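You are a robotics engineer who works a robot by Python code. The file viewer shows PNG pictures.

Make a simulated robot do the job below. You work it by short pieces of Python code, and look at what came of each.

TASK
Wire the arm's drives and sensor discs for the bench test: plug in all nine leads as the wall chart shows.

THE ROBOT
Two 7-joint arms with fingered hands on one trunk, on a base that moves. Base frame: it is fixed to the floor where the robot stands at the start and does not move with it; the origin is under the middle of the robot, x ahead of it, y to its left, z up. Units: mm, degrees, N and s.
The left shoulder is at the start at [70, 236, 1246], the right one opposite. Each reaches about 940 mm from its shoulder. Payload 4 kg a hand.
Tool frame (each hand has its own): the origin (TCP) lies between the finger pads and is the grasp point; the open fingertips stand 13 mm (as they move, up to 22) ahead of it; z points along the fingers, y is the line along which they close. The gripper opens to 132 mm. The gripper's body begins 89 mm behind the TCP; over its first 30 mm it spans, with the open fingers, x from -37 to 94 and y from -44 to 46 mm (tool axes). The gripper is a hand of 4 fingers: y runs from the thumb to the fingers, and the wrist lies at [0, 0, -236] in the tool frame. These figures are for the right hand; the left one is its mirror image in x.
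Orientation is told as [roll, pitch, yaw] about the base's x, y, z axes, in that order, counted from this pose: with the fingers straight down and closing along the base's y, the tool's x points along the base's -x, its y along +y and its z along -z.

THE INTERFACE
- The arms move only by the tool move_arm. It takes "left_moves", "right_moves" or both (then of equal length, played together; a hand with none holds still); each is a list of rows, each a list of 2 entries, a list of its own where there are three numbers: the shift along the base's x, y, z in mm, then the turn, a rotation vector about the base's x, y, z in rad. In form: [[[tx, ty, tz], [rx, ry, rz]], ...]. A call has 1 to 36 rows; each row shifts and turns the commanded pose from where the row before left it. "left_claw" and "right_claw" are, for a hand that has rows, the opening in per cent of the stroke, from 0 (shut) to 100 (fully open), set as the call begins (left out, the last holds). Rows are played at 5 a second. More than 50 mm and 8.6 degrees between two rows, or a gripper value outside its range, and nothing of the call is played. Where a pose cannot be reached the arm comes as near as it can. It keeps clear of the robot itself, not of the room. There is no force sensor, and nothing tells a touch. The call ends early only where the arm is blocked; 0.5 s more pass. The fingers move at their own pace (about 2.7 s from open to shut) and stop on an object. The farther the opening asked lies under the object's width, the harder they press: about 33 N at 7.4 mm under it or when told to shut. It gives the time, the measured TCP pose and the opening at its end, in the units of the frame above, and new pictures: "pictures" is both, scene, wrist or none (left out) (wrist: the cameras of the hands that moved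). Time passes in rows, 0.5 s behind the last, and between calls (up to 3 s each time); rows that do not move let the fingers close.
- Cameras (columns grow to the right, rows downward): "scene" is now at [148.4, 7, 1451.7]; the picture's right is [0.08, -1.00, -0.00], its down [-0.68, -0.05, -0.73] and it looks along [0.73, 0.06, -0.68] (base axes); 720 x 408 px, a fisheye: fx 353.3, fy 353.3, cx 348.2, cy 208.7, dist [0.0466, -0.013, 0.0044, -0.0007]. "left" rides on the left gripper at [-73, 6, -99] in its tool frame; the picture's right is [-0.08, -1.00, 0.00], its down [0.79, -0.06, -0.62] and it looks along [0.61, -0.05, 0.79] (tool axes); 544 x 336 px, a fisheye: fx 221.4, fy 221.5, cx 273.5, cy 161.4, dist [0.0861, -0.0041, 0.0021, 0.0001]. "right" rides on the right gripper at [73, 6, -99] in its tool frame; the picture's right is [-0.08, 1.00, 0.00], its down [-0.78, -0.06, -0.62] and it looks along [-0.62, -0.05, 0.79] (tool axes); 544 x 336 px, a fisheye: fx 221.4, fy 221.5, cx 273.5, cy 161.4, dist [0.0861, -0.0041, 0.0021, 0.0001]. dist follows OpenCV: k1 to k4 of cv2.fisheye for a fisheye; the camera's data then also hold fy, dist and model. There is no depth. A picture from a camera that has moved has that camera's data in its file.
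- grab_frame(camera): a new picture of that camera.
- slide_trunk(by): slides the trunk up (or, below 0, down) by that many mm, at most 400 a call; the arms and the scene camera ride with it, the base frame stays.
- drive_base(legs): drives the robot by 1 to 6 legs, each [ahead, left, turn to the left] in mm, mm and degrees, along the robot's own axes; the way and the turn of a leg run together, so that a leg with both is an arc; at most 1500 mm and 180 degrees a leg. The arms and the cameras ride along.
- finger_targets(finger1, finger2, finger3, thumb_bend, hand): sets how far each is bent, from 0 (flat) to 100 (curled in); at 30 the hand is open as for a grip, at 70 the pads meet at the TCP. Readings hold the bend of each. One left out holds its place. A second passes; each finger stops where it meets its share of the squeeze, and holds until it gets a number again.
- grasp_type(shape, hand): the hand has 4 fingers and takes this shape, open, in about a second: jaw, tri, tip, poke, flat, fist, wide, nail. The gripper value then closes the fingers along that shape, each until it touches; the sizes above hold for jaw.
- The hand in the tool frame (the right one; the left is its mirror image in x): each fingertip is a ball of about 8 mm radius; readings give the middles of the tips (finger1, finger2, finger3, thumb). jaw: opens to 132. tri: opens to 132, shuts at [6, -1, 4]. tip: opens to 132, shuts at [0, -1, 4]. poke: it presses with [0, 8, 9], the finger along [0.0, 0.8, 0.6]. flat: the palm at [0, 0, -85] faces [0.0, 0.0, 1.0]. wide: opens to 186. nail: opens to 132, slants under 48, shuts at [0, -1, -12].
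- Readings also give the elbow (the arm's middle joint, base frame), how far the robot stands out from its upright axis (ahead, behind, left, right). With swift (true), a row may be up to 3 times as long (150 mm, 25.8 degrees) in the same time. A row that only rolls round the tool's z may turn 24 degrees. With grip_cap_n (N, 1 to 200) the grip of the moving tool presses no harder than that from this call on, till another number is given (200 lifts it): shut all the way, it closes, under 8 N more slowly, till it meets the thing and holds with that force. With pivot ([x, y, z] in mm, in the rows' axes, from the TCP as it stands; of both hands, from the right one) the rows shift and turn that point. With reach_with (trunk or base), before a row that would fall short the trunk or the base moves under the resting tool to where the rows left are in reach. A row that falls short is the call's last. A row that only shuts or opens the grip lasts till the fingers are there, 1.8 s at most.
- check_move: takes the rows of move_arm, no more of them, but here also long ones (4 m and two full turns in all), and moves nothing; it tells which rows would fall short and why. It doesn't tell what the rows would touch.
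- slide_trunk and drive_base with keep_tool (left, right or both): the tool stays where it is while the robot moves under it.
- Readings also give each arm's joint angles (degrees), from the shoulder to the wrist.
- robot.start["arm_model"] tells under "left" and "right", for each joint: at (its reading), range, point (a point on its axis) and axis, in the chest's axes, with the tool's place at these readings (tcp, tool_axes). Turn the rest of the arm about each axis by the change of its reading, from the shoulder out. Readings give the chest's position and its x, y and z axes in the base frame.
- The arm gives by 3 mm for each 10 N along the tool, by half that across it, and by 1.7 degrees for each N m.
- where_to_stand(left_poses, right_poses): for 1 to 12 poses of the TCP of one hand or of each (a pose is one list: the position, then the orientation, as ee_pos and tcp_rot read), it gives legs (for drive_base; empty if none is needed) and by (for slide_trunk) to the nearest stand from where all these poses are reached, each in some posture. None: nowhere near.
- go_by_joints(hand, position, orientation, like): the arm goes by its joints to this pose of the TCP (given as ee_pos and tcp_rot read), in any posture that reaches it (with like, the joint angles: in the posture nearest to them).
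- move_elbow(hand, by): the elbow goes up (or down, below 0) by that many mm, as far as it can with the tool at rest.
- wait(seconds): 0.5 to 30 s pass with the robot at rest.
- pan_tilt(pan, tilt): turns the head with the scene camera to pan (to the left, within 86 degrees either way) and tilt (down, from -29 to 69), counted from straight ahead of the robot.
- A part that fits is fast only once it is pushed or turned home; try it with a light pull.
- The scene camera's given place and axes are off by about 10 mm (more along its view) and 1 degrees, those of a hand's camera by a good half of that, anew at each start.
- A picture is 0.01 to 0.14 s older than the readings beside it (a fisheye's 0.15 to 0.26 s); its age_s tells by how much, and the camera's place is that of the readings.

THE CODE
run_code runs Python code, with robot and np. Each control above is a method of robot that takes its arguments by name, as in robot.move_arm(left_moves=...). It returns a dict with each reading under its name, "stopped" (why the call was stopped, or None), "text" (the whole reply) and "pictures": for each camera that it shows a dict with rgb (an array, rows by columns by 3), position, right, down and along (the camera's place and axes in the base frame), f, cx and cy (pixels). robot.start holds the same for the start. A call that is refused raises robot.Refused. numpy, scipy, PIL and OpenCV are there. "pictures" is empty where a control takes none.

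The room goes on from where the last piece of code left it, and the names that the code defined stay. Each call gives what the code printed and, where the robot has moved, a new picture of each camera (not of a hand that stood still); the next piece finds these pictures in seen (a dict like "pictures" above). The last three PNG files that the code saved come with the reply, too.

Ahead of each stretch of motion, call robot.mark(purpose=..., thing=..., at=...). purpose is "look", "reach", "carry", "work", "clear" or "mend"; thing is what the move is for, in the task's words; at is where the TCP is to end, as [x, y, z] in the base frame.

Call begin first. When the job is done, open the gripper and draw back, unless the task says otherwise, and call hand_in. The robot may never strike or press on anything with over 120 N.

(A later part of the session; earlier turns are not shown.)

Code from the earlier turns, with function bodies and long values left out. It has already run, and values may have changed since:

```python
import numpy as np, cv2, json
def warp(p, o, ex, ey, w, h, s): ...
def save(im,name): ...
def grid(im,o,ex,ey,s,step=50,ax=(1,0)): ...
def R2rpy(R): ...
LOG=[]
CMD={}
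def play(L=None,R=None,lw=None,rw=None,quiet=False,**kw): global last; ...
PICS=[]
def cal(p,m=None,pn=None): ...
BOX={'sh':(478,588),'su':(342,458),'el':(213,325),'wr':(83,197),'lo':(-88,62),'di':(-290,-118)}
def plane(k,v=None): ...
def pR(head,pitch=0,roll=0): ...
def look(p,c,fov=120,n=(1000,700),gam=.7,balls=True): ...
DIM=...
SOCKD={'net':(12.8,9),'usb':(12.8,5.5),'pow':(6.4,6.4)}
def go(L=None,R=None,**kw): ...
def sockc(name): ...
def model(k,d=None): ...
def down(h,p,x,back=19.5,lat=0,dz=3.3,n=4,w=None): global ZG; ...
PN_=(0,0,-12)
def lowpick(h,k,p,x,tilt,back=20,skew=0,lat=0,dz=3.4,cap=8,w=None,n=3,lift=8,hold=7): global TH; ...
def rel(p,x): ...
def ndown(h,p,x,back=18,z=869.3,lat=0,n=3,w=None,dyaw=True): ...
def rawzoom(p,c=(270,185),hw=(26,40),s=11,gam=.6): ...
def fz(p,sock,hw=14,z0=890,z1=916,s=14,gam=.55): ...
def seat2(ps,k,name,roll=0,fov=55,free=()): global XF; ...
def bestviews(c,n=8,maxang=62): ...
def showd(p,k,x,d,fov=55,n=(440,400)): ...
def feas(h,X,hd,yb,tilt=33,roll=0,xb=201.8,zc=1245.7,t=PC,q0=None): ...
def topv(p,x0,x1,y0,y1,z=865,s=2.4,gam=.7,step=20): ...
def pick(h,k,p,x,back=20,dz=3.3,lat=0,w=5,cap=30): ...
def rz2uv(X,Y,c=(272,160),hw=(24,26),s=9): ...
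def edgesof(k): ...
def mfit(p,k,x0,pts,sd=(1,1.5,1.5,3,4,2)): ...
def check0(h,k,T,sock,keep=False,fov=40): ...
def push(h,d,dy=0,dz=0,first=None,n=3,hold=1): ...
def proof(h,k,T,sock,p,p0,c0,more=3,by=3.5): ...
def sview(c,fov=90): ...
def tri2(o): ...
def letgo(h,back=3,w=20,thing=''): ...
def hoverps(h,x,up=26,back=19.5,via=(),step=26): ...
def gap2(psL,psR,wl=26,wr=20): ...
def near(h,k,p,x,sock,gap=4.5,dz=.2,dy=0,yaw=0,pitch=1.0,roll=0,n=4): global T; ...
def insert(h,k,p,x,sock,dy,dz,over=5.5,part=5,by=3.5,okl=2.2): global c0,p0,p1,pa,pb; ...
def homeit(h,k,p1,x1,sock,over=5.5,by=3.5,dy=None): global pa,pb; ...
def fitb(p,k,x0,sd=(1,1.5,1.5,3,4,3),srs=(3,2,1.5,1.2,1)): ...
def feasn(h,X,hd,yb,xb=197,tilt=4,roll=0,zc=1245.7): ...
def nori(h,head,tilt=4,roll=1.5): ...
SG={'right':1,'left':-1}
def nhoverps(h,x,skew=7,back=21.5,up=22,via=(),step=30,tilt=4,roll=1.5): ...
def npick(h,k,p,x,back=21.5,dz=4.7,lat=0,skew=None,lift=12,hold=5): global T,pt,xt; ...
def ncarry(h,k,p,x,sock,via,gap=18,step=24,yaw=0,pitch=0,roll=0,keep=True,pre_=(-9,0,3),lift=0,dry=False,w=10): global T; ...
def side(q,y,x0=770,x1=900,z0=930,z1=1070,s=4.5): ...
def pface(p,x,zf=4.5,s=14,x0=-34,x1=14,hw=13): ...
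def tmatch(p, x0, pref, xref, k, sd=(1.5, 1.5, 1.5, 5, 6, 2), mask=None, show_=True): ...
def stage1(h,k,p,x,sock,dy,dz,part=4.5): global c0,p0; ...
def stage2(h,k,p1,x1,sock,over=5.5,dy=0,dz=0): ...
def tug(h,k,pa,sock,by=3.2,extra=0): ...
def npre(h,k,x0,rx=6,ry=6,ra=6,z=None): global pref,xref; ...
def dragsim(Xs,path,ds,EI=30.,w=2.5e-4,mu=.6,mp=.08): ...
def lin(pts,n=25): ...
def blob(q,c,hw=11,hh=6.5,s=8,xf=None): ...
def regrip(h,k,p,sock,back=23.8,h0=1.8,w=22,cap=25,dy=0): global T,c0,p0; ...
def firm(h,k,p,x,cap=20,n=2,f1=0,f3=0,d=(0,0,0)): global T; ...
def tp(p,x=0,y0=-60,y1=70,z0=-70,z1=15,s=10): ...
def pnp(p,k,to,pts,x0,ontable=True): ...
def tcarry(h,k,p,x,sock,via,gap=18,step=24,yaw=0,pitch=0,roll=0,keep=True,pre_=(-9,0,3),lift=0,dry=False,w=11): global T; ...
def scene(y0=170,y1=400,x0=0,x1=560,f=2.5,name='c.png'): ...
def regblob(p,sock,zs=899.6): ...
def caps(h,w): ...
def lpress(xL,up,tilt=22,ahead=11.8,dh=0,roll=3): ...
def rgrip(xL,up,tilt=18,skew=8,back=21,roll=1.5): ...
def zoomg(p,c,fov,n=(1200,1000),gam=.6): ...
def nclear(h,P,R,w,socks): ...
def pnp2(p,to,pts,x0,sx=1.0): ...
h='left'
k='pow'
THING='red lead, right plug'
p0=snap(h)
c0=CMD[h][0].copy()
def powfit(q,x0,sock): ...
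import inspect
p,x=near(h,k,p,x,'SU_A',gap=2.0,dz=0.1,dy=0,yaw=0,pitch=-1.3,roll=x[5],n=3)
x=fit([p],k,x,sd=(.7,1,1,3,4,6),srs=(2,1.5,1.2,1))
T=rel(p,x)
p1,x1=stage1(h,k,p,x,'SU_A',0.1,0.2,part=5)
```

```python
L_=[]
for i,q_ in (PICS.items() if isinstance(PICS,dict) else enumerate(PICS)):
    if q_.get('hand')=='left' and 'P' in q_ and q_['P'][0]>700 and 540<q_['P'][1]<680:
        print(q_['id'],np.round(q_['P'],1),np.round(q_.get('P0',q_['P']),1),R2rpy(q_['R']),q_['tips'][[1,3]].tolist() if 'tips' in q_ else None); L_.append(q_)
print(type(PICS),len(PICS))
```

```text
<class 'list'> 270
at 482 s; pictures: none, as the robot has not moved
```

```python
for q_ in PICS:
    if 'P' in q_ and q_['P'][0]>700 and 500<q_['P'][1]<680:
        print(q_['id'],q_['hand'],np.round(q_['P'],1),np.round(q_.get('P0',q_['P']),1),R2rpy(q_['R']),q_['tips'][[1,3]].tolist() if 'tips' in q_ else None)
```

```text
47 right [720.  519.2 900.8] [718.4 519.  900.8] [  0.1 -32.8  81.4] [[-0.1, 20.6, 5.1], [-0.4, -21.6, 2.9]]
48 right [723.1 520.6 875.8] [721.7 520.  874.8] [ -0.4 -33.4  82.2] [[0.3, 13.6, 3.1], [0.1, -15.2, 3.9]]
49 right [737.9 520.2 908.4] [739.4 521.4 908.4] [  0.2 -34.   -2. ] [[0.1, 13.0, 3.0], [0.1, -15.2, 3.9]]
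50 right [759.2 520.2 908.8] [759.3 520.5 909.1] [  0.2 -34.1  -2. ] [[0.1, 13.0, 3.0], [0.1, -15.2, 3.9]]
51 right [765.4 520.9 909.9] [766.3 521.8 909.7] [  0.2 -34.   -2. ] [[0.1, 13.0, 3.0], [0.1, -15.2, 3.9]]
52 right [774.3 522.  909.8] [774.4 523.1 908.3] [  0.1 -33.7  -1.9] [[-0.1, 11.6, 1.4], [0.1, -15.2, 3.9]]
53 right [773.2 521.6 909.2] [771.6 521.7 908.1] [  0.2 -34.1  -2. ] [[-0.1, 11.6, 1.4], [0.1, -15.2, 3.9]]
55 right [757.9 520.3 904.8] [758.3 520.9 904. ] [ -0.1 -33.1   0.2] [[0.0, 20.4, 4.3], [0.3, -21.8, 4.1]]
56 right [758.1 519.2 903.9] [759.1 520.8 903.8] [ -0.  -33.    0.1] [[-0.1, 12.9, 3.8], [-0.4, -6.2, 2.2]]
57 right [758.9 520.5 902.9] [759.1 522.2 901.9] [ -0.  -32.6   0.3] [[-0.1, 12.9, 3.8], [-0.4, -6.2, 2.2]]
58 right [758.1 520.6 903.4] [757.6 520.7 903.7] [ -0.  -33.1   0.1] [[-0.2, 18.2, 5.5], [0.1, -20.1, 4.5]]
59 right [774.7 523.2 903.3] [773.6 523.5 903.1] [ -0.1 -33.    0.1] [[-0.2, 18.2, 5.5], [0.1, -20.1, 4.5]]
60 right [774.4 519.4 903.8] [773.9 520.3 902.8] [ -0.3 -33.1   0.1] [[0.1, 16.6, 5.0], [-0.2, -10.1, 2.7]]
61 right [773.7 520.9 903.7] [774.3 521.4 904. ] [ -0.2 -33.1   0.4] [[-0.1, 15.6, 5.1], [-0.1, -10.6, 3.2]]
62 right [773.7 519.8 903.6] [774.  519.5 902.7] [ -0.1 -32.9   0.1] [[-0.3, 16.4, 5.0], [0.3, -10.6, 2.7]]
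63 right [774.1 517.4 903.7] [773.6 518.1 904.2] [ -0.1 -32.9   4.8] [[-0.3, 16.4, 5.0], [0.3, -10.6, 2.7]]
64 right [777.9 517.8 902.9] [777.8 518.9 901.8] [ -0.1 -32.6   5. ] [[-0.3, 16.4, 5.0], [0.3, -10.6, 2.7]]
65 right [777.5 517.6 903.3] [777.1 517.7 902.4] [ -0.1 -32.9   4.9] [[-0.3, 16.4, 5.0], [0.3, -10.6, 2.7]]
83 right [745.2 594.4 891.1] [745.5 595.3 890.6] [-0.3 -3.8  2.6] [[-0.1, 10.4, -10.9], [-0.4, -14.3, -12.5]]
84 right [767.  594.4 890. ] [766.2 594.6 891. ] [-0.1 -2.2  0.7] [[0.3, 8.6, -11.0], [-0.4, -14.3, -12.5]]
85 right [773.8 594.7 891.3] [774.3 594.5 890.9] [-0.1 -2.2  0.8] [[0.3, 8.6, -11.0], [-0.4, -14.3, -12.5]]
86 right [749.  593.1 860.6] [748.8 593.8 861.2] [ 2.1 -1.   2. ] [[0.5, 9.5, -10.4], [0.5, -14.2, -13.3]]
87 right [742.5 590.1 896.4] [742.1 590.4 896.2] [  0.  -12.2   2.1] [[0.0, 16.3, 5.2], [-0.2, -19.2, 3.2]]
88 right [745.7 593.4 875.2] [744.5 593.7 875. ] [ -0.1 -12.   19.1] [[0.0, 16.3, 5.2], [-0.1, -19.5, 3.6]]
89 right [746.4 592.7 875.1] [746.4 593.3 875.6] [ -0.5 -12.1  19.3] [[-0.5, 12.3, 4.7], [0.0, -14.8, 2.4]]
90 right [745.4 593.6 886. ] [745.5 595.  885.9] [ -0.1 -12.   19.1] [[0.0, 4.9, 4.1], [0.2, -10.0, 2.5]]
91 right [743.5 593.7 891. ] [743.1 594.8 890.7] [ -0.1 -12.   19.2] [[0.2, 17.9, 4.8], [0.4, -19.3, 3.9]]
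92 right [746.6 590.9 875.3] [746.3 591.2 876.3] [  0.  -11.8  21.3] [[0.2, 17.9, 4.8], [0.4, -18.2, 2.1]]
93 right [747.3 590.5 875.2] [746.3 591.5 874.4] [ -0.1 -11.8  21.4] [[-0.6, 9.7, 5.8], [0.1, -14.5, 3.2]]
94 right [746.6 590.7 880.9] [745.6 589.7 880.7] [ -0.  -11.7  21.3] [[1.2, 6.1, 3.3], [0.5, -10.3, 2.5]]
95 right [746.9 590.4 881.9] [746.1 590.1 881.7] [ 1.1 -1.1 20. ] [[0.0, 18.2, -10.5], [0.1, -20.3, -11.7]]
96 right [746.9 590.4 881.9] [746.1 590.1 881.7] [ 1.1 -1.1 20. ] [[0.0, 18.2, -10.5], [0.1, -20.3, -11.7]]
97 right [750.6 592.9 860.6] [750.7 593.  857.2] [ 1.  -1.  19.9] [[0.0, 18.2, -10.5], [0.5, -21.1, -13.0]]
98 right [750.2 593.7 857.6] [750.1 595.1 857.7] [ 1.5 -1.  20. ] [[0.5, 10.2, -10.3], [-0.3, -14.5, -13.0]]
99 right [750.3 592.2 872. ] [749.2 592.6 871.3] [ 1.1 -1.1 20. ] [[0.5, 10.2, -10.3], [-0.3, -14.5, -13.0]]
100 right [750.  592.8 872. ] [749.4 592.9 871.4] [ 1.  -1.1 20. ] [[0.2, 9.6, -11.6], [0.6, -13.0, -13.6]]
101 right [750.  592.9 872. ] [749.4 592.8 871.3] [ 1.1 -1.1 20. ] [[0.2, 9.6, -11.6], [0.6, -13.0, -13.6]]
102 right [764.7 595.4 892. ] [764.7 595.8 892.9] [ 1.2 -3.5 -0.3] [[0.2, 9.6, -11.6], [0.6, -13.0, -13.6]]
103 right [770.3 594.7 890.4] [769.9 596.  890.4] [ 1.2 -3.7 -0.2] [[0.2, 9.6, -11.6], [0.6, -13.0, -13.6]]
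104 right [774.1 595.  891. ] [772.3 594.4 890.8] [ 1.2 -3.6 -0.3] [[0.2, 9.6, -11.6], [0.6, -13.0, -13.6]]
105 right [774.1 595.  891. ] [772.3 594.4 890.8] [ 1.2 -3.6 -0.3] [[0.2, 9.6, -11.6], [0.6, -13.0, -13.6]]
106 right [777.6 595.6 890.3] [778.7 596.5 889.1] [ 1.2 -3.6 -0.1] [[0.2, 9.6, -11.6], [0.6, -13.0, -13.6]]
107 right [780.4 595.6 890. ] [780.7 596.2 889.2] [ 1.2 -3.5  0. ] [[0.2, 9.6, -11.6], [0.6, -13.0, -13.6]]
108 right [783.8 595.4 890.7] [782.9 596.6 890.3] [ 1.2 -3.5 -0. ] [[0.2, 9.6, -11.6], [0.6, -13.0, -13.6]]
109 right [787.  595.5 891.1] [787.3 597.2 890.6] [ 1.3 -3.5  0. ] [[0.2, 9.6, -11.6], [0.6, -13.0, -13.6]]
110 right [786.5 595.1 891. ] [784.8 595.3 891.2] [ 1.3 -4.  -0.2] [[0.2, 9.6, -11.6], [-0.6, -11.9, -13.1]]
111 right [725.3 560.1 971.9] [724.8 560.8 971.4] [  0.2 -15.2   9.9] [[0.2, 19.2, -10.8], [0.3, -21.2, -13.5]]
at 482 s; pictures: none, as the robot has not moved
```

```python
ids=[103,104,106,107,108,109,110]
save(np.hstack([fz(PICS[i],'SH_P',hw=10,z0=872,z1=910,s=13) for i in ids]),'b.png')
ims=[]
for i in ids:
    q_=PICS[i]; c_=q_['P']+q_['R']@np.array(PN_,float)+[10,0,0]
    ims.append(look(q_,c_,22,(270,520),balls=False)[0])
save(np.hstack(ims),'a.png')
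```

```text
at 482 s; pictures: b.png, a.png
```

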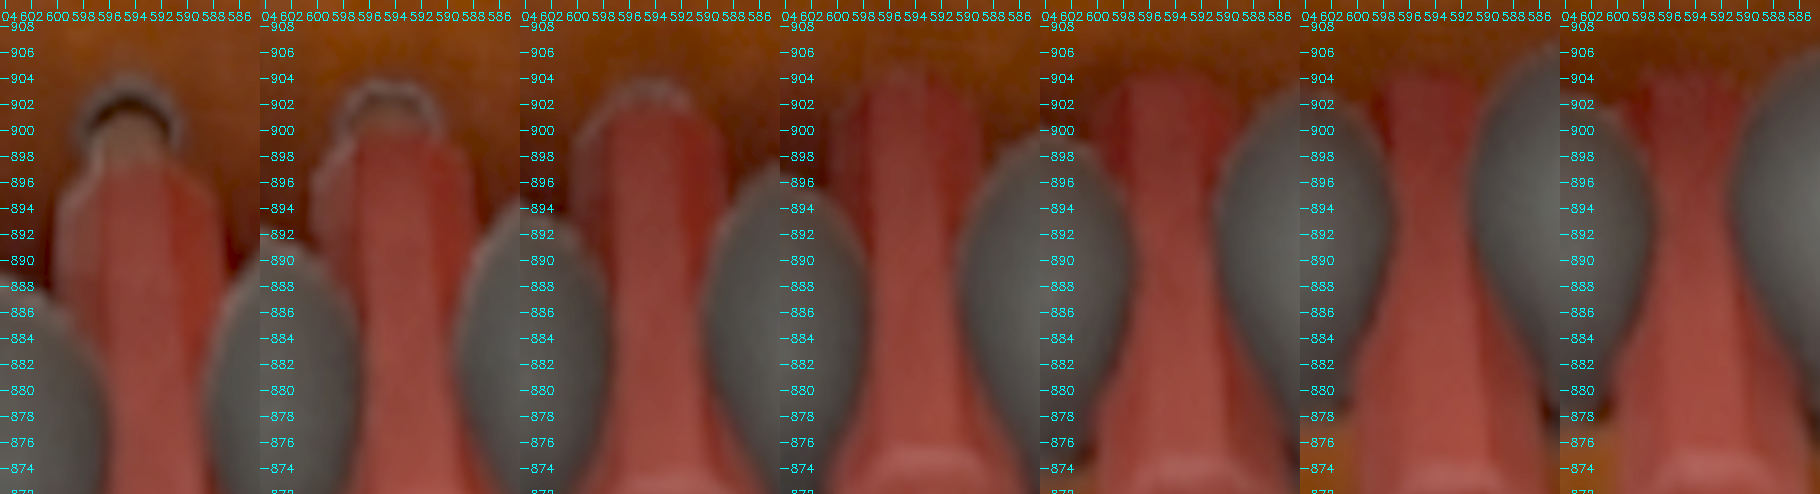

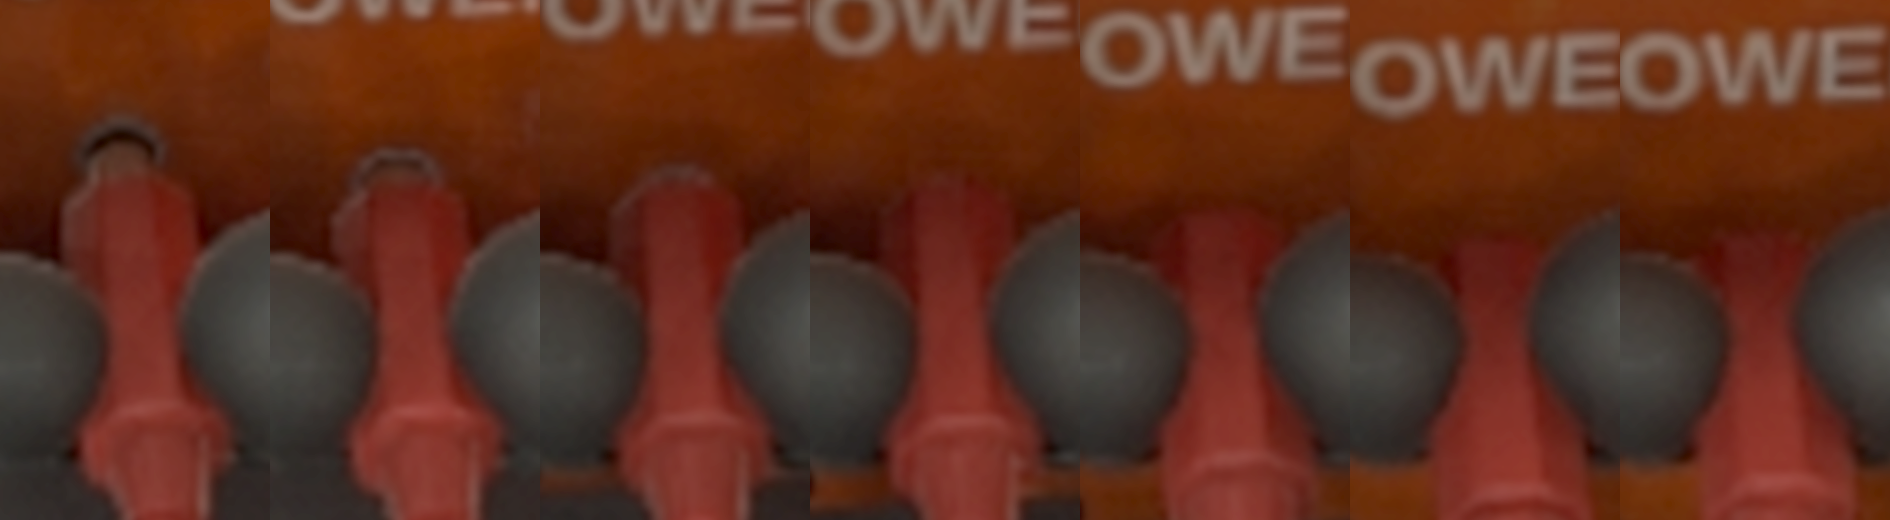

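```python
push(h,2.5,-0.2,0.7,n=2,hold=1); p2,x2=check0(h,k,T,'SU_A',fov=40); print('adv',p2['P']-p1['P'],'lag',(CMD[h][0]-c0)-(p2['P']-p0['P']))
save(np.hstack([fz(q_,'SU_A',hw=12,z0=880,z1=910,s=20) for q_ in (p1,p2)]),'b.png'); xx=powfit(p2,x2,'SU_A')
```

```text
loc 270 n 39 [0.31, 0.11, 0.9, -0.06, 0.04, -0.04] med 0.11
hand [775.7 452.1 892.9] tip off socket [5.  0.7 0.1] ypr [ 0.7 -2.3 18.8] tips [[-0.1, 8.8, -11.5], [0.3, -15.6, -11.4]]
adv [3.6 0.3 0.8] lag [ 2.5 -0.9  0.5]
fit pow [792.6, 455.3, 900.3, -2.1, -4.3, 34.5] sd [0.7, 0.2, 0.3, 0.6, 1.1, 2.4] inl 0.63
   tip [ 3.7  0.5 -0.2] pinch [773.4 456.2 903.9]
at 483 s; pictures: scene, left, a.png, b.png
```

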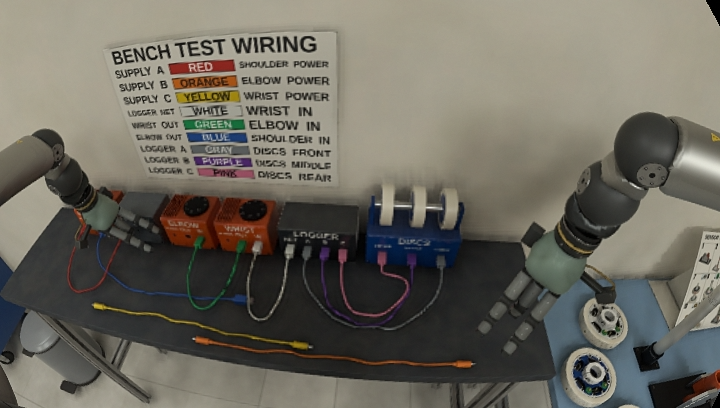

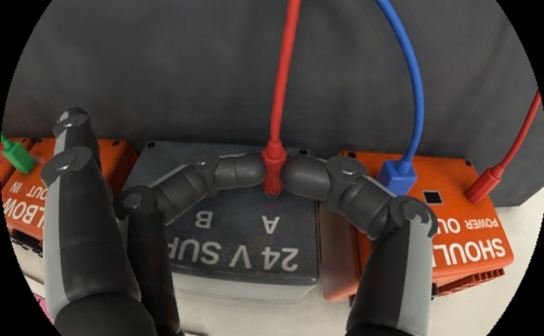

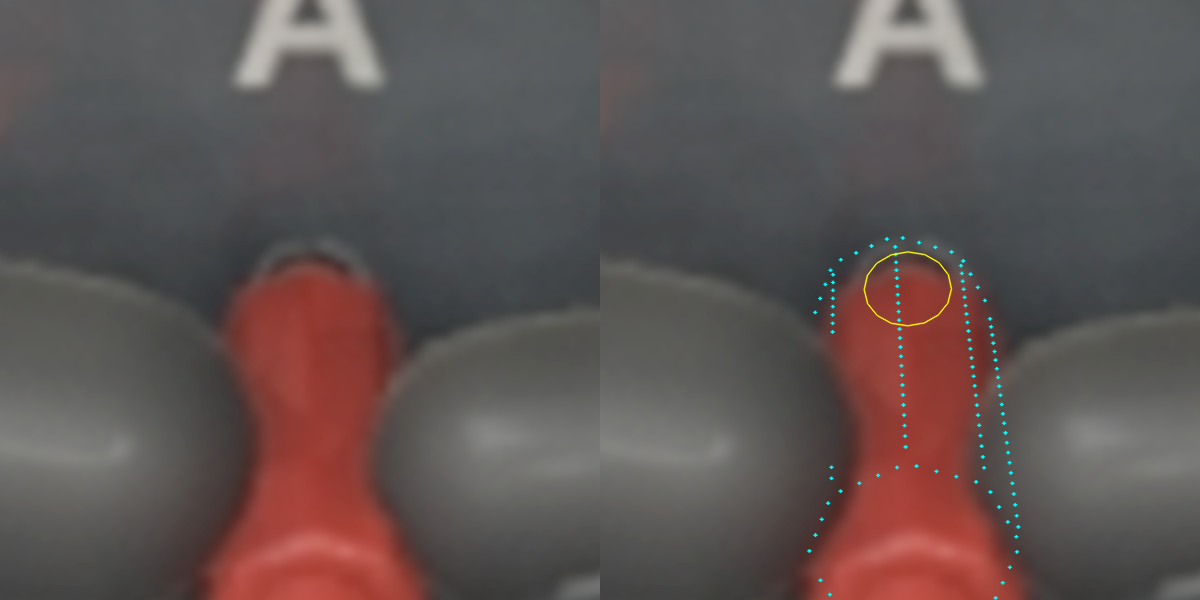

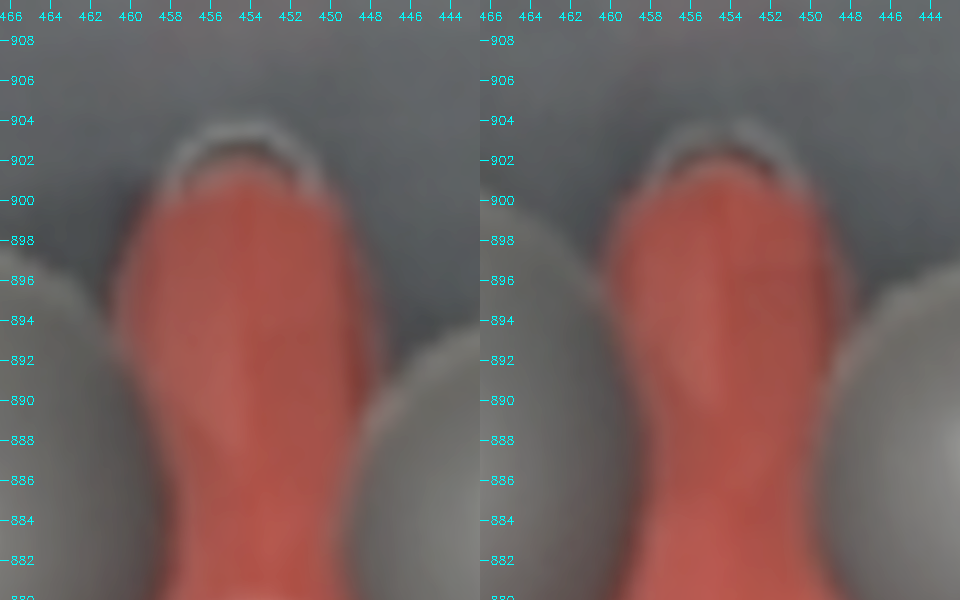

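```python
ims=[]
for i in [102,103,249,250,251,267,268]:
    q_=PICS[i]; c_=q_['P']+q_['R']@np.array(PN_,float)+[10,0,0]
    ims.append(look(q_,c_,20,(270,560),balls=False)[0])
save(np.hstack(ims),'a.png')
print(DIM,SOCKD)
```

```text
{'net': {'L': np.float64(25.053716709470123), 'W': np.float64(15.780145861789192), 'H': np.float64(11.594409363224836), 'tl': np.float64(12.178762953800206), 'tw': 11.7, 'th': np.float64(7.289100486207514)}, 'usb': {'L': 25.8, 'W': 15.8, 'H': 9.0, 'tl': 8.7, 'tw': 12.3, 'th': 4.2}, 'pow': {'L': 25.8, 'W': 11.8, 'H': 10.9, 'tl': 8.7, 'tw': 5.4, 'th': 5.4}} {'net': (12.3, 8.4), 'usb': (12.6, 5.1), 'pow': (6, 6)}
at 483 s; pictures: a.png
```

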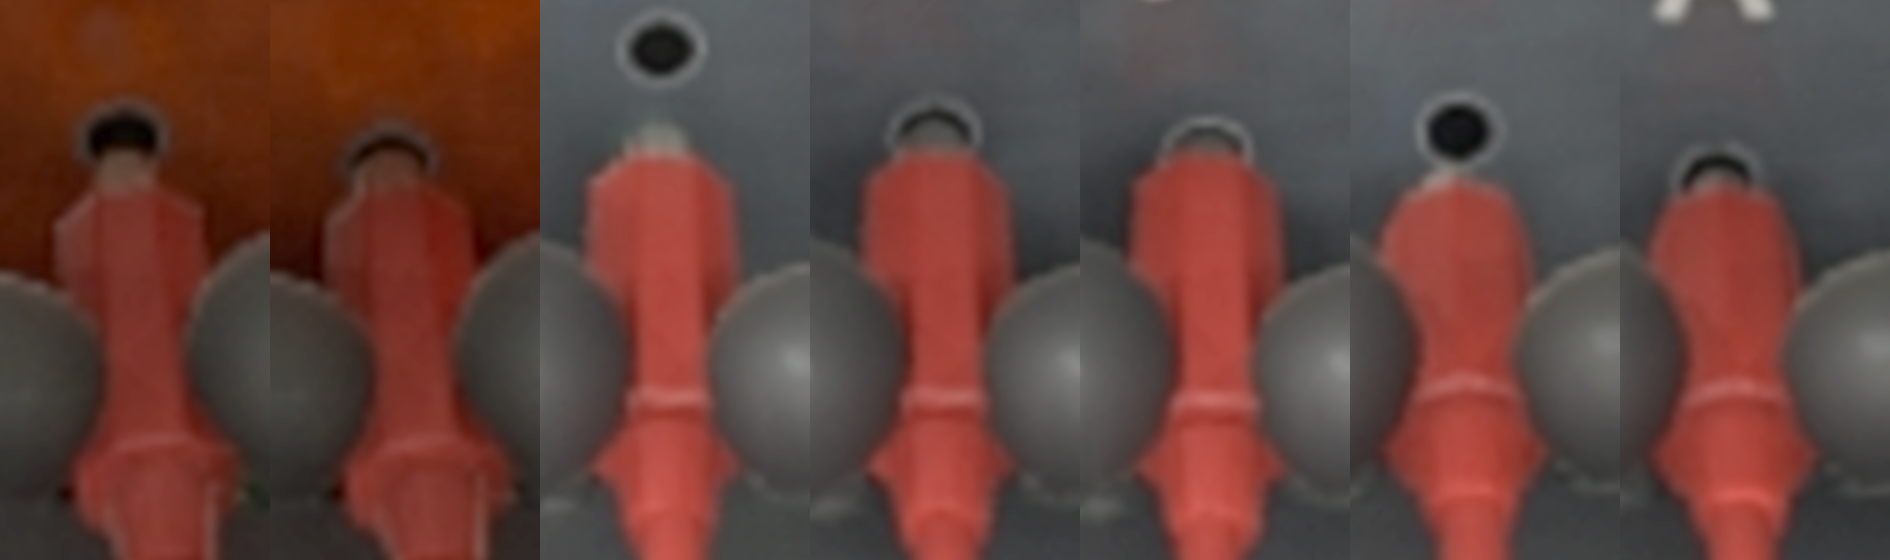

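```python
print(BOX)
for q_ in PICS[76:102]+PICS[238:268]:
    print(q_['id'],q_['hand'],np.round(q_['P'],0) if 'P' in q_ else None,R2rpy(q_['R']) if 'R' in q_ else None)
```

```text
{'sh': (501, 616), 'su': (358, 478), 'el': (221, 336), 'wr': (86, 201), 'lo': (-92, 60), 'di': (-304, -118)}
76 right [715. 279. 876.] [ -0.  -33.5  82.3]
77 right [715. 279. 876.] [ -0.1 -33.5  82.3]
78 right [714. 279. 886.] [  0.2 -33.3  82.1]
79 right [715. 280. 895.] [  0.  -11.9  86.7]
80 right [717. 283. 858.] [ 1.  -0.8 85. ]
81 right [716. 283. 858.] [ 1.4 -0.9 85. ]
82 right [717. 283. 873.] [ 1.  -0.9 85. ]
83 right [745. 594. 891.] [-0.3 -3.8  2.6]
84 right [767. 594. 890.] [-0.1 -2.2  0.7]
85 right [774. 595. 891.] [-0.1 -2.2  0.8]
86 right [749. 593. 861.] [ 2.1 -1.   2. ]
87 right [742. 590. 896.] [  0.  -12.2   2.1]
88 right [746. 593. 875.] [ -0.1 -12.   19.1]
89 right [746. 593. 875.] [ -0.5 -12.1  19.3]
90 right [745. 594. 886.] [ -0.1 -12.   19.1]
91 right [743. 594. 891.] [ -0.1 -12.   19.2]
92 right [747. 591. 875.] [  0.  -11.8  21.3]
93 right [747. 591. 875.] [ -0.1 -11.8  21.4]
94 right [747. 591. 881.] [ -0.  -11.7  21.3]
95 right [747. 590. 882.] [ 1.1 -1.1 20. ]
96 right [747. 590. 882.] [ 1.1 -1.1 20. ]
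97 right [751. 593. 861.] [ 1.  -1.  19.9]
98 right [750. 594. 858.] [ 1.5 -1.  20. ]
99 right [750. 592. 872.] [ 1.1 -1.1 20. ]
100 right [750. 593. 872.] [ 1.  -1.1 20. ]
101 right [750. 593. 872.] [ 1.1 -1.1 20. ]
238 right [764. -35. 904.] [  0.8 -32.3   3.6]
239 right [770. -35. 904.] [  0.8 -32.1   3.6]
240 right [777. -36. 904.] [  0.9 -31.9   3.8]
241 right [776. -36. 904.] [  1.  -32.3   3.3]
242 right [745. -35. 951.] [  0.9 -32.5   3.2]
243 left [666. 259. 934.] [ 2.1  5.2 95.2]
244 left [677. 280. 874.] [  1.8   3.9 105.2]
245 left [705. 290. 865.] [  2.    4.1 110.4]
246 left [702. 288. 859.] [  2.8   4.  106.7]
247 left [702. 289. 869.] [  2.2   4.2 106.6]
248 left [700. 292. 877.] [  2.1   4.1 106.6]
249 left [753. 455. 890.] [  2.2   6.6 176.2]
250 left [767. 455. 890.] [  2.1   6.3 173.9]
251 left [770. 455. 890.] [  2.1   6.3 174. ]
252 left [775. 456. 889.] [  2.1   6.  174.2]
253 left [775. 455. 889.] [  2.1   6.3 173.9]
254 left [774. 455. 890.] [  2.    6.2 173.8]
255 left [772. 453. 891.] [  2.1   6.3 173.6]
256 left [765. 455. 887.] [  2.1   6.3 175.7]
257 left [763. 456. 886.] [  2.2   6.2 175.8]
258 left [763. 456. 886.] [  2.1   5.9 176. ]
259 left [763. 454. 887.] [  2.1   6.1 176. ]
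260 left [758. 452. 888.] [  2.2   6.3 175.7]
261 left [715. 395. 876.] [  2.6  13.7 134.8]
262 left [715. 395. 876.] [  2.6  13.7 134.8]
263 left [721. 389. 859.] [  3.1  13.9 136.9]
264 left [721. 389. 869.] [  2.6  13.9 136.9]
265 left [721. 389. 869.] [  2.6  13.9 136.8]
266 left [720. 394. 882.] [  2.5  14.  136.9]
267 left [760. 453. 892.] [  2.4  15.  176.8]
at 483 s; pictures: none, as the robot has not moved
```

```python
ims=[]
for i in [79,80,86,87,91,95,97]:
    q_=PICS[i]; hd=np.degrees(np.arctan2(*(q_['R']@[-SG[q_['hand']],0,0])[[1,0]]))
    c_=q_['P']+q_['R']@np.array(PN_,float)+pR(hd)@[14,0,0]; c_[2]=866
    ims.append(look(q_,c_,18,(270,460),balls=False)[0])
ims2=[]
for i in [244,245,246,247,261,263,264]:
    q_=PICS[i]; hd=np.degrees(np.arctan2(*(q_['R']@[-SG[q_['hand']],0,0])[[1,0]]))
    c_=q_['P']+q_['R']@np.array(PN_,float)+pR(hd)@[14,0,0]; c_[2]=866 if i not in(247,264) else 876
    ims2.append(look(q_,c_,18,(270,460),balls=False)[0])
save(np.vstack([np.hstack(ims),np.hstack(ims2)]),'a.png')
ims=[]
for i,s_ in [(83,'SH_P'),(249,'SU_A'),(267,'SU_A'),(267,'SU_B'),(266,'SU_C'),(266,'EL_P'),(264,'EL_P')]:
    ims.append(fz(PICS[i],s_,hw=6.5,z0=893,z1=907,s=20))
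save(np.hstack(ims),'b.png')
```

```text
at 483 s; pictures: a.png, b.png
```

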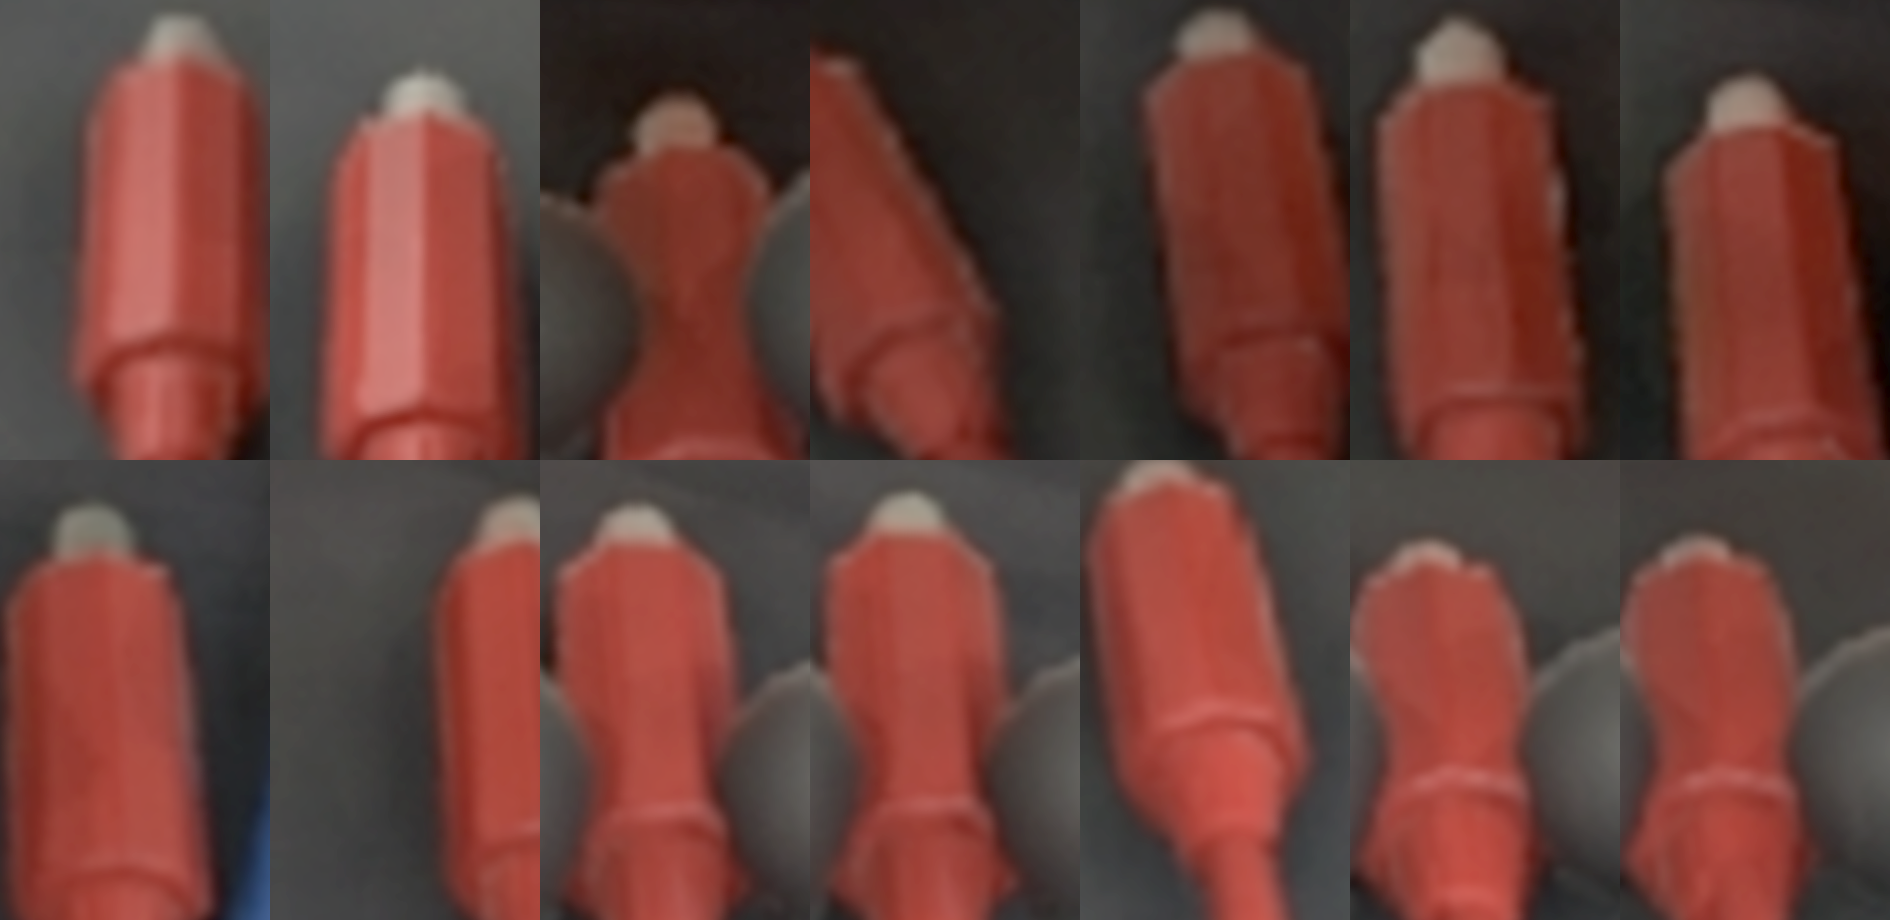

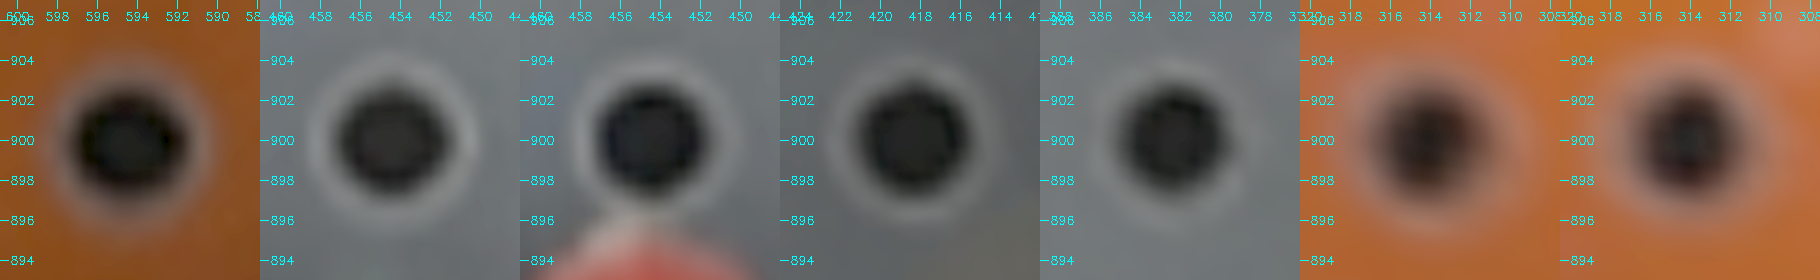

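```python
ids=[250,251,252,253,254,255,256,257,258,259,260,268,269,270]
ims=[fz(PICS[i],'SU_A',hw=11,z0=868,z1=908,s=12) for i in ids]
save(np.vstack([np.hstack(ims[:7]),np.hstack(ims[7:])]),'b.png')
for i in ids:
    c=cal(PICS[i])['position']; print(i,np.round(c,1),round((c[2]-902)/(797.7-c[0]),2))
```

```text
250 [690.4 463.8 974.4] 0.67
251 [693.6 463.5 974.3] 0.69
252 [699.1 464.6 973.4] 0.72
253 [698.5 464.2 973.2] 0.72
254 [698.2 463.5 974.1] 0.72
255 [695.2 462.7 975.2] 0.71
256 [687.8 461.1 971. ] 0.63
257 [686.4 462.1 970.3] 0.61
258 [687.3 462.2 970.9] 0.62
259 [686.8 460.  971.1] 0.62
260 [680.7 458.3 972.4] 0.6
268 [682.3 456.3 967.2] 0.56
269 [685.9 456.5 966.7] 0.58
270 [689.6 456.7 967.6] 0.61
at 483 s; pictures: b.png
```

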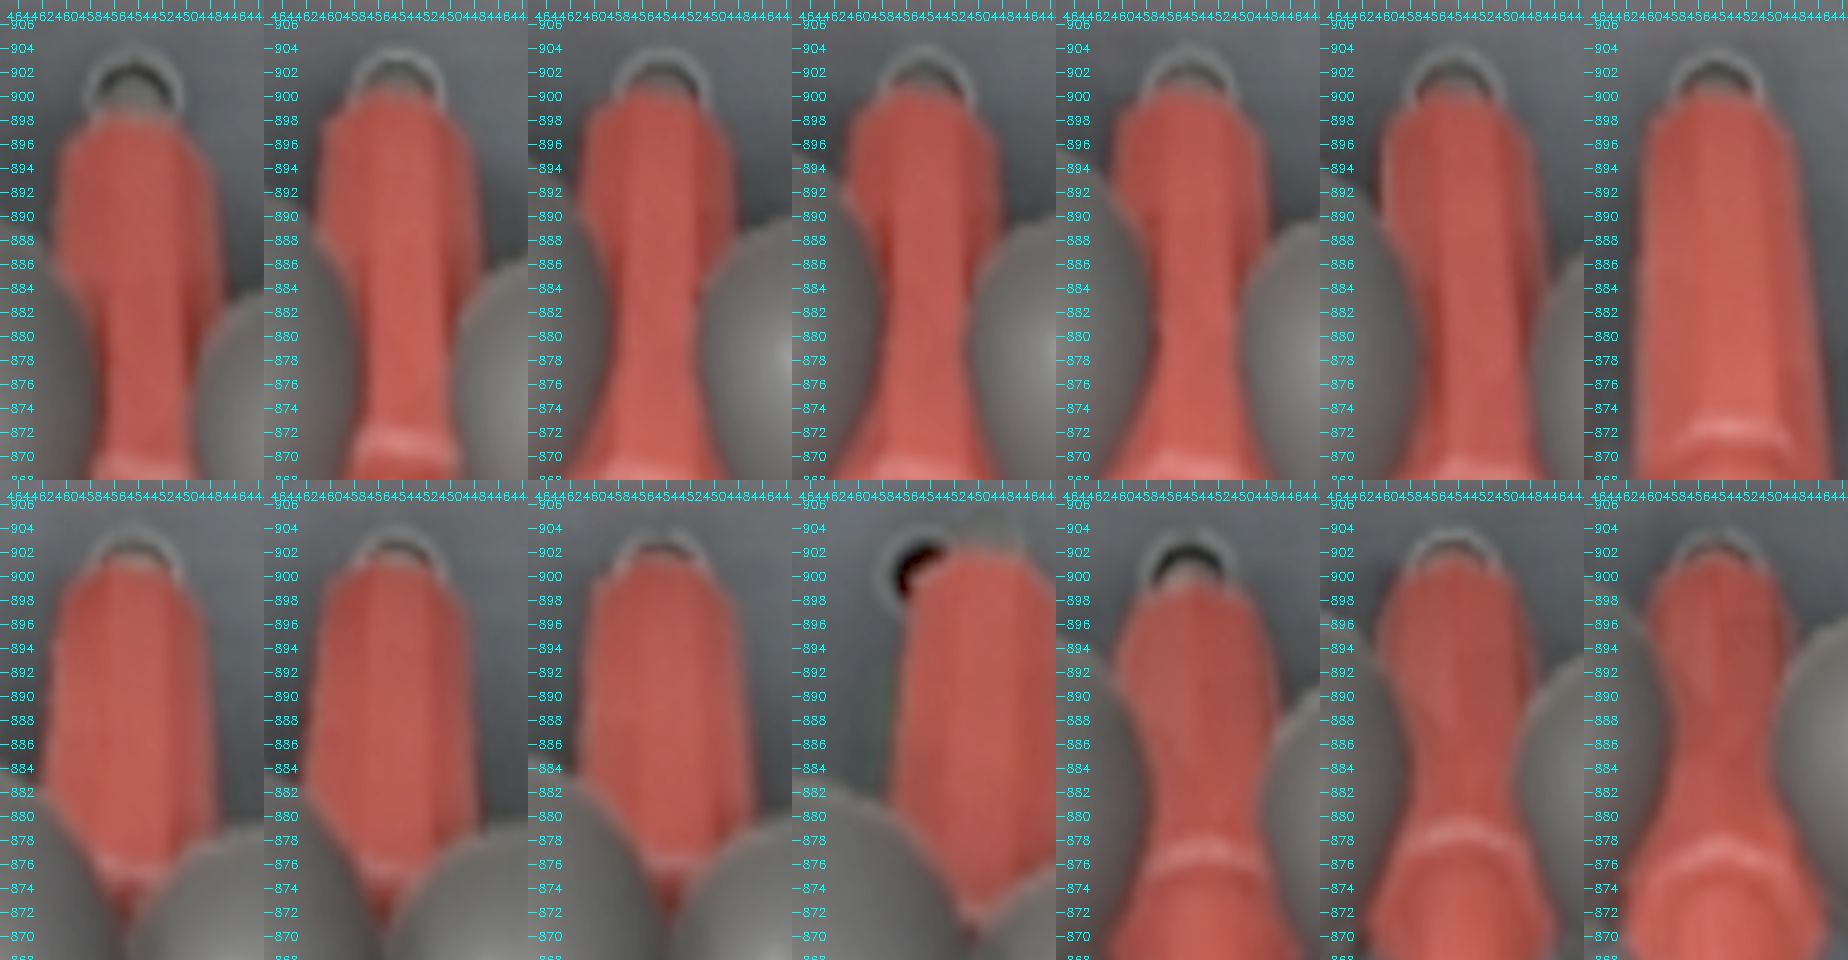

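```python
print({kk:plane(kk) for kk in BOX})
def strip(q_,sock,x0=755,x1=806,z=905.35,hw=9,s=14):
    Sc=sockc(sock); o=(x1,Sc[1]+hw,z); im=warp(cal(q_),o,(0,-1,0),(-1,0,0),2*hw,x1-x0,s); im=np.clip(255*(im/255.)**.6,0,255).astype(np.uint8)
    return grid(im,o,(0,-1,0),(-1,0,0),s,4)
A_=[(84,'SH_P'),(85,'SH_P'),(103,'SH_P'),(104,'SH_P'),(106,'SH_P'),(107,'SH_P'),(110,'SH_P')]
B_=[(250,'SU_A'),(251,'SU_A'),(252,'SU_A'),(258,'SU_A'),(268,'SU_A'),(269,'SU_A'),(270,'SU_A')]
save(np.hstack([strip(PICS[i],s_) for i,s_ in A_]),'a.png'); save(np.hstack([strip(PICS[i],s_) for i,s_ in B_]),'b.png')
```

```text
{'sh': (array([ 1., -0., -0.]), np.float64(795.9282933799396)), 'su': (array([ 1.,  0., -0.]), np.float64(798.3528020802669)), 'el': (array([ 1.,  0., -0.]), np.float64(798.3331931901203)), 'wr': (array([ 1., -0., -0.]), np.float64(798.3238303123876)), 'lo': (array([ 1.,  0., -0.]), np.float64(798.5947996077434)), 'di': (array([ 1., -0., -0.]), np.float64(800.8600589038338))}
at 483 s; pictures: a.png, b.png
```

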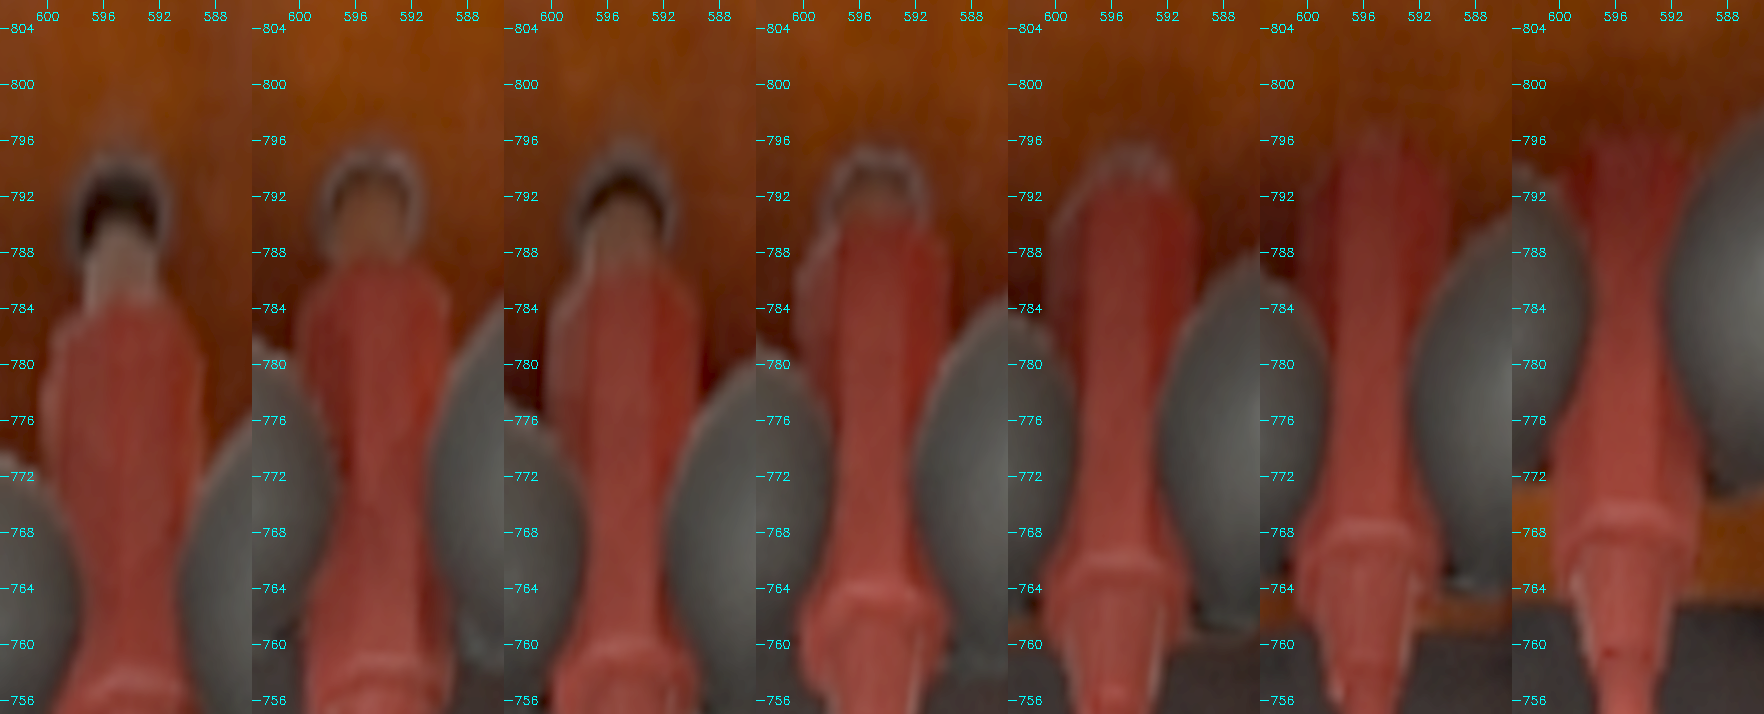

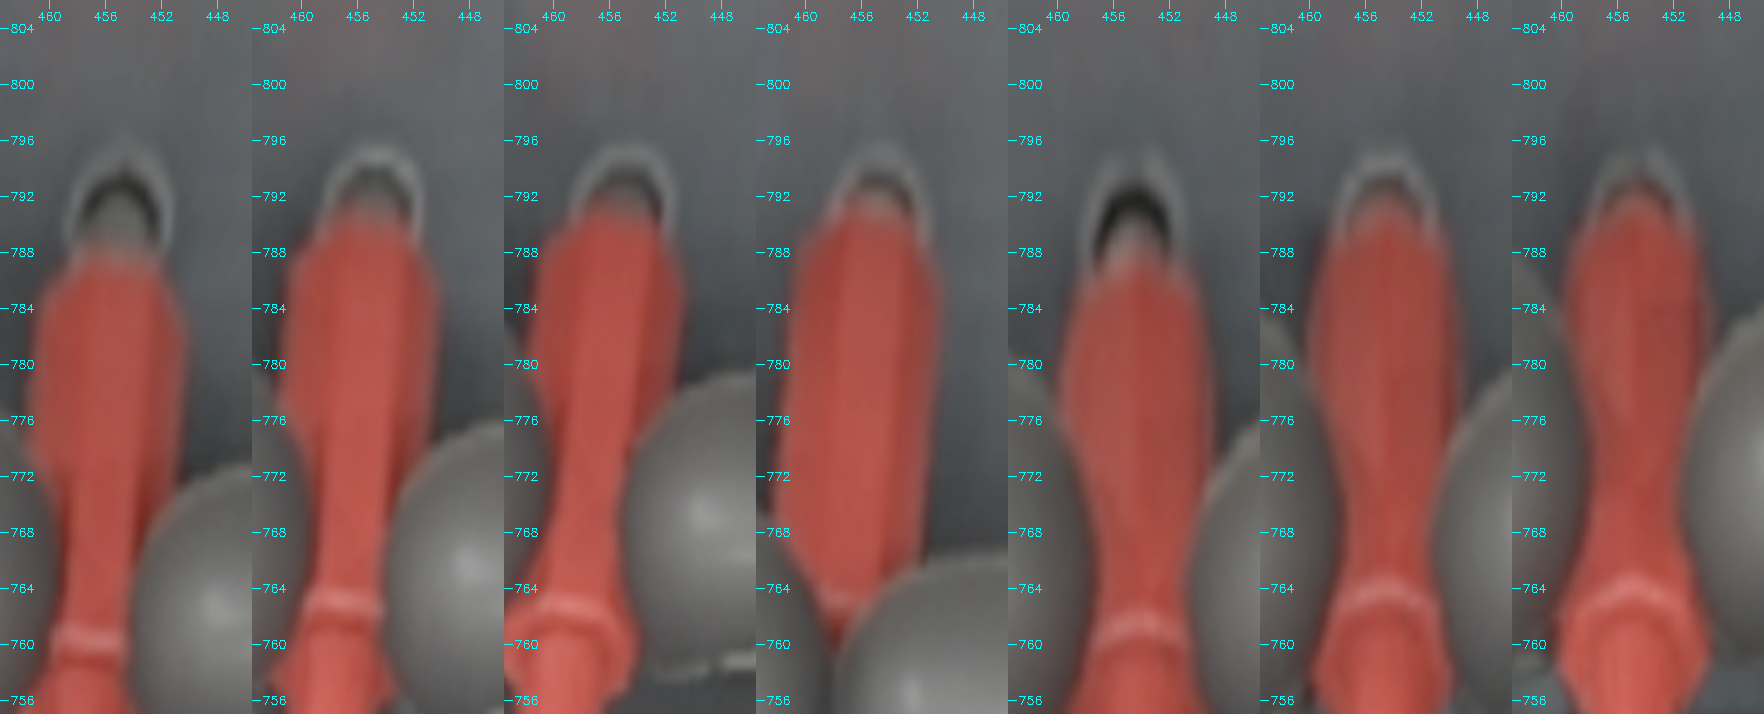

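```python
print(PN_)
robot.mark(purpose='mend',thing=THING+': grip anew, farther back',at=[771,452,887])
p3,x3=regrip(h,k,p2,'SU_A',back=28.3,h0=-1.8,w=19,cap=8,dy=-1.6)
print('pinch',p3['P']+p3['R']@(p3['tips'][1]+p3['tips'][3])/2,p3['tips'][[1,3]].tolist())
save(np.hstack([strip(q_,'SU_A') for q_ in (p2,p3)]+[cv2.resize(look(p3,sockc('SU_A')+[-18,0,0],40,(600,714),balls=False)[0],(600,714))]),'b.png')
```

```text
(0, 0, -12)
7.6 [15.0, 74.0, 13.0, 90.0]
[[-22.9, 90.6, -3.4], [0.0, 9.6, -11.0], [23.0, 96.9, -8.9], [0.2, -14.5, -12.6]] [11.0, 74.0, 8.0, 90.0]
loc 271 n 38 [1.15, 0.82, 0.71, 0.01, -0.1, 0.1] med 0.13
pinch in plug frame [-28.3  -1.1  -2.6] plug ypr with hand upright [  2.7 -12.9   3.3]
pinch [768.6 455.8 897. ] [[0.0, 9.6, -11.0], [0.2, -14.5, -12.6]]
at 487 s; pictures: scene, left, a.png, b.png
```

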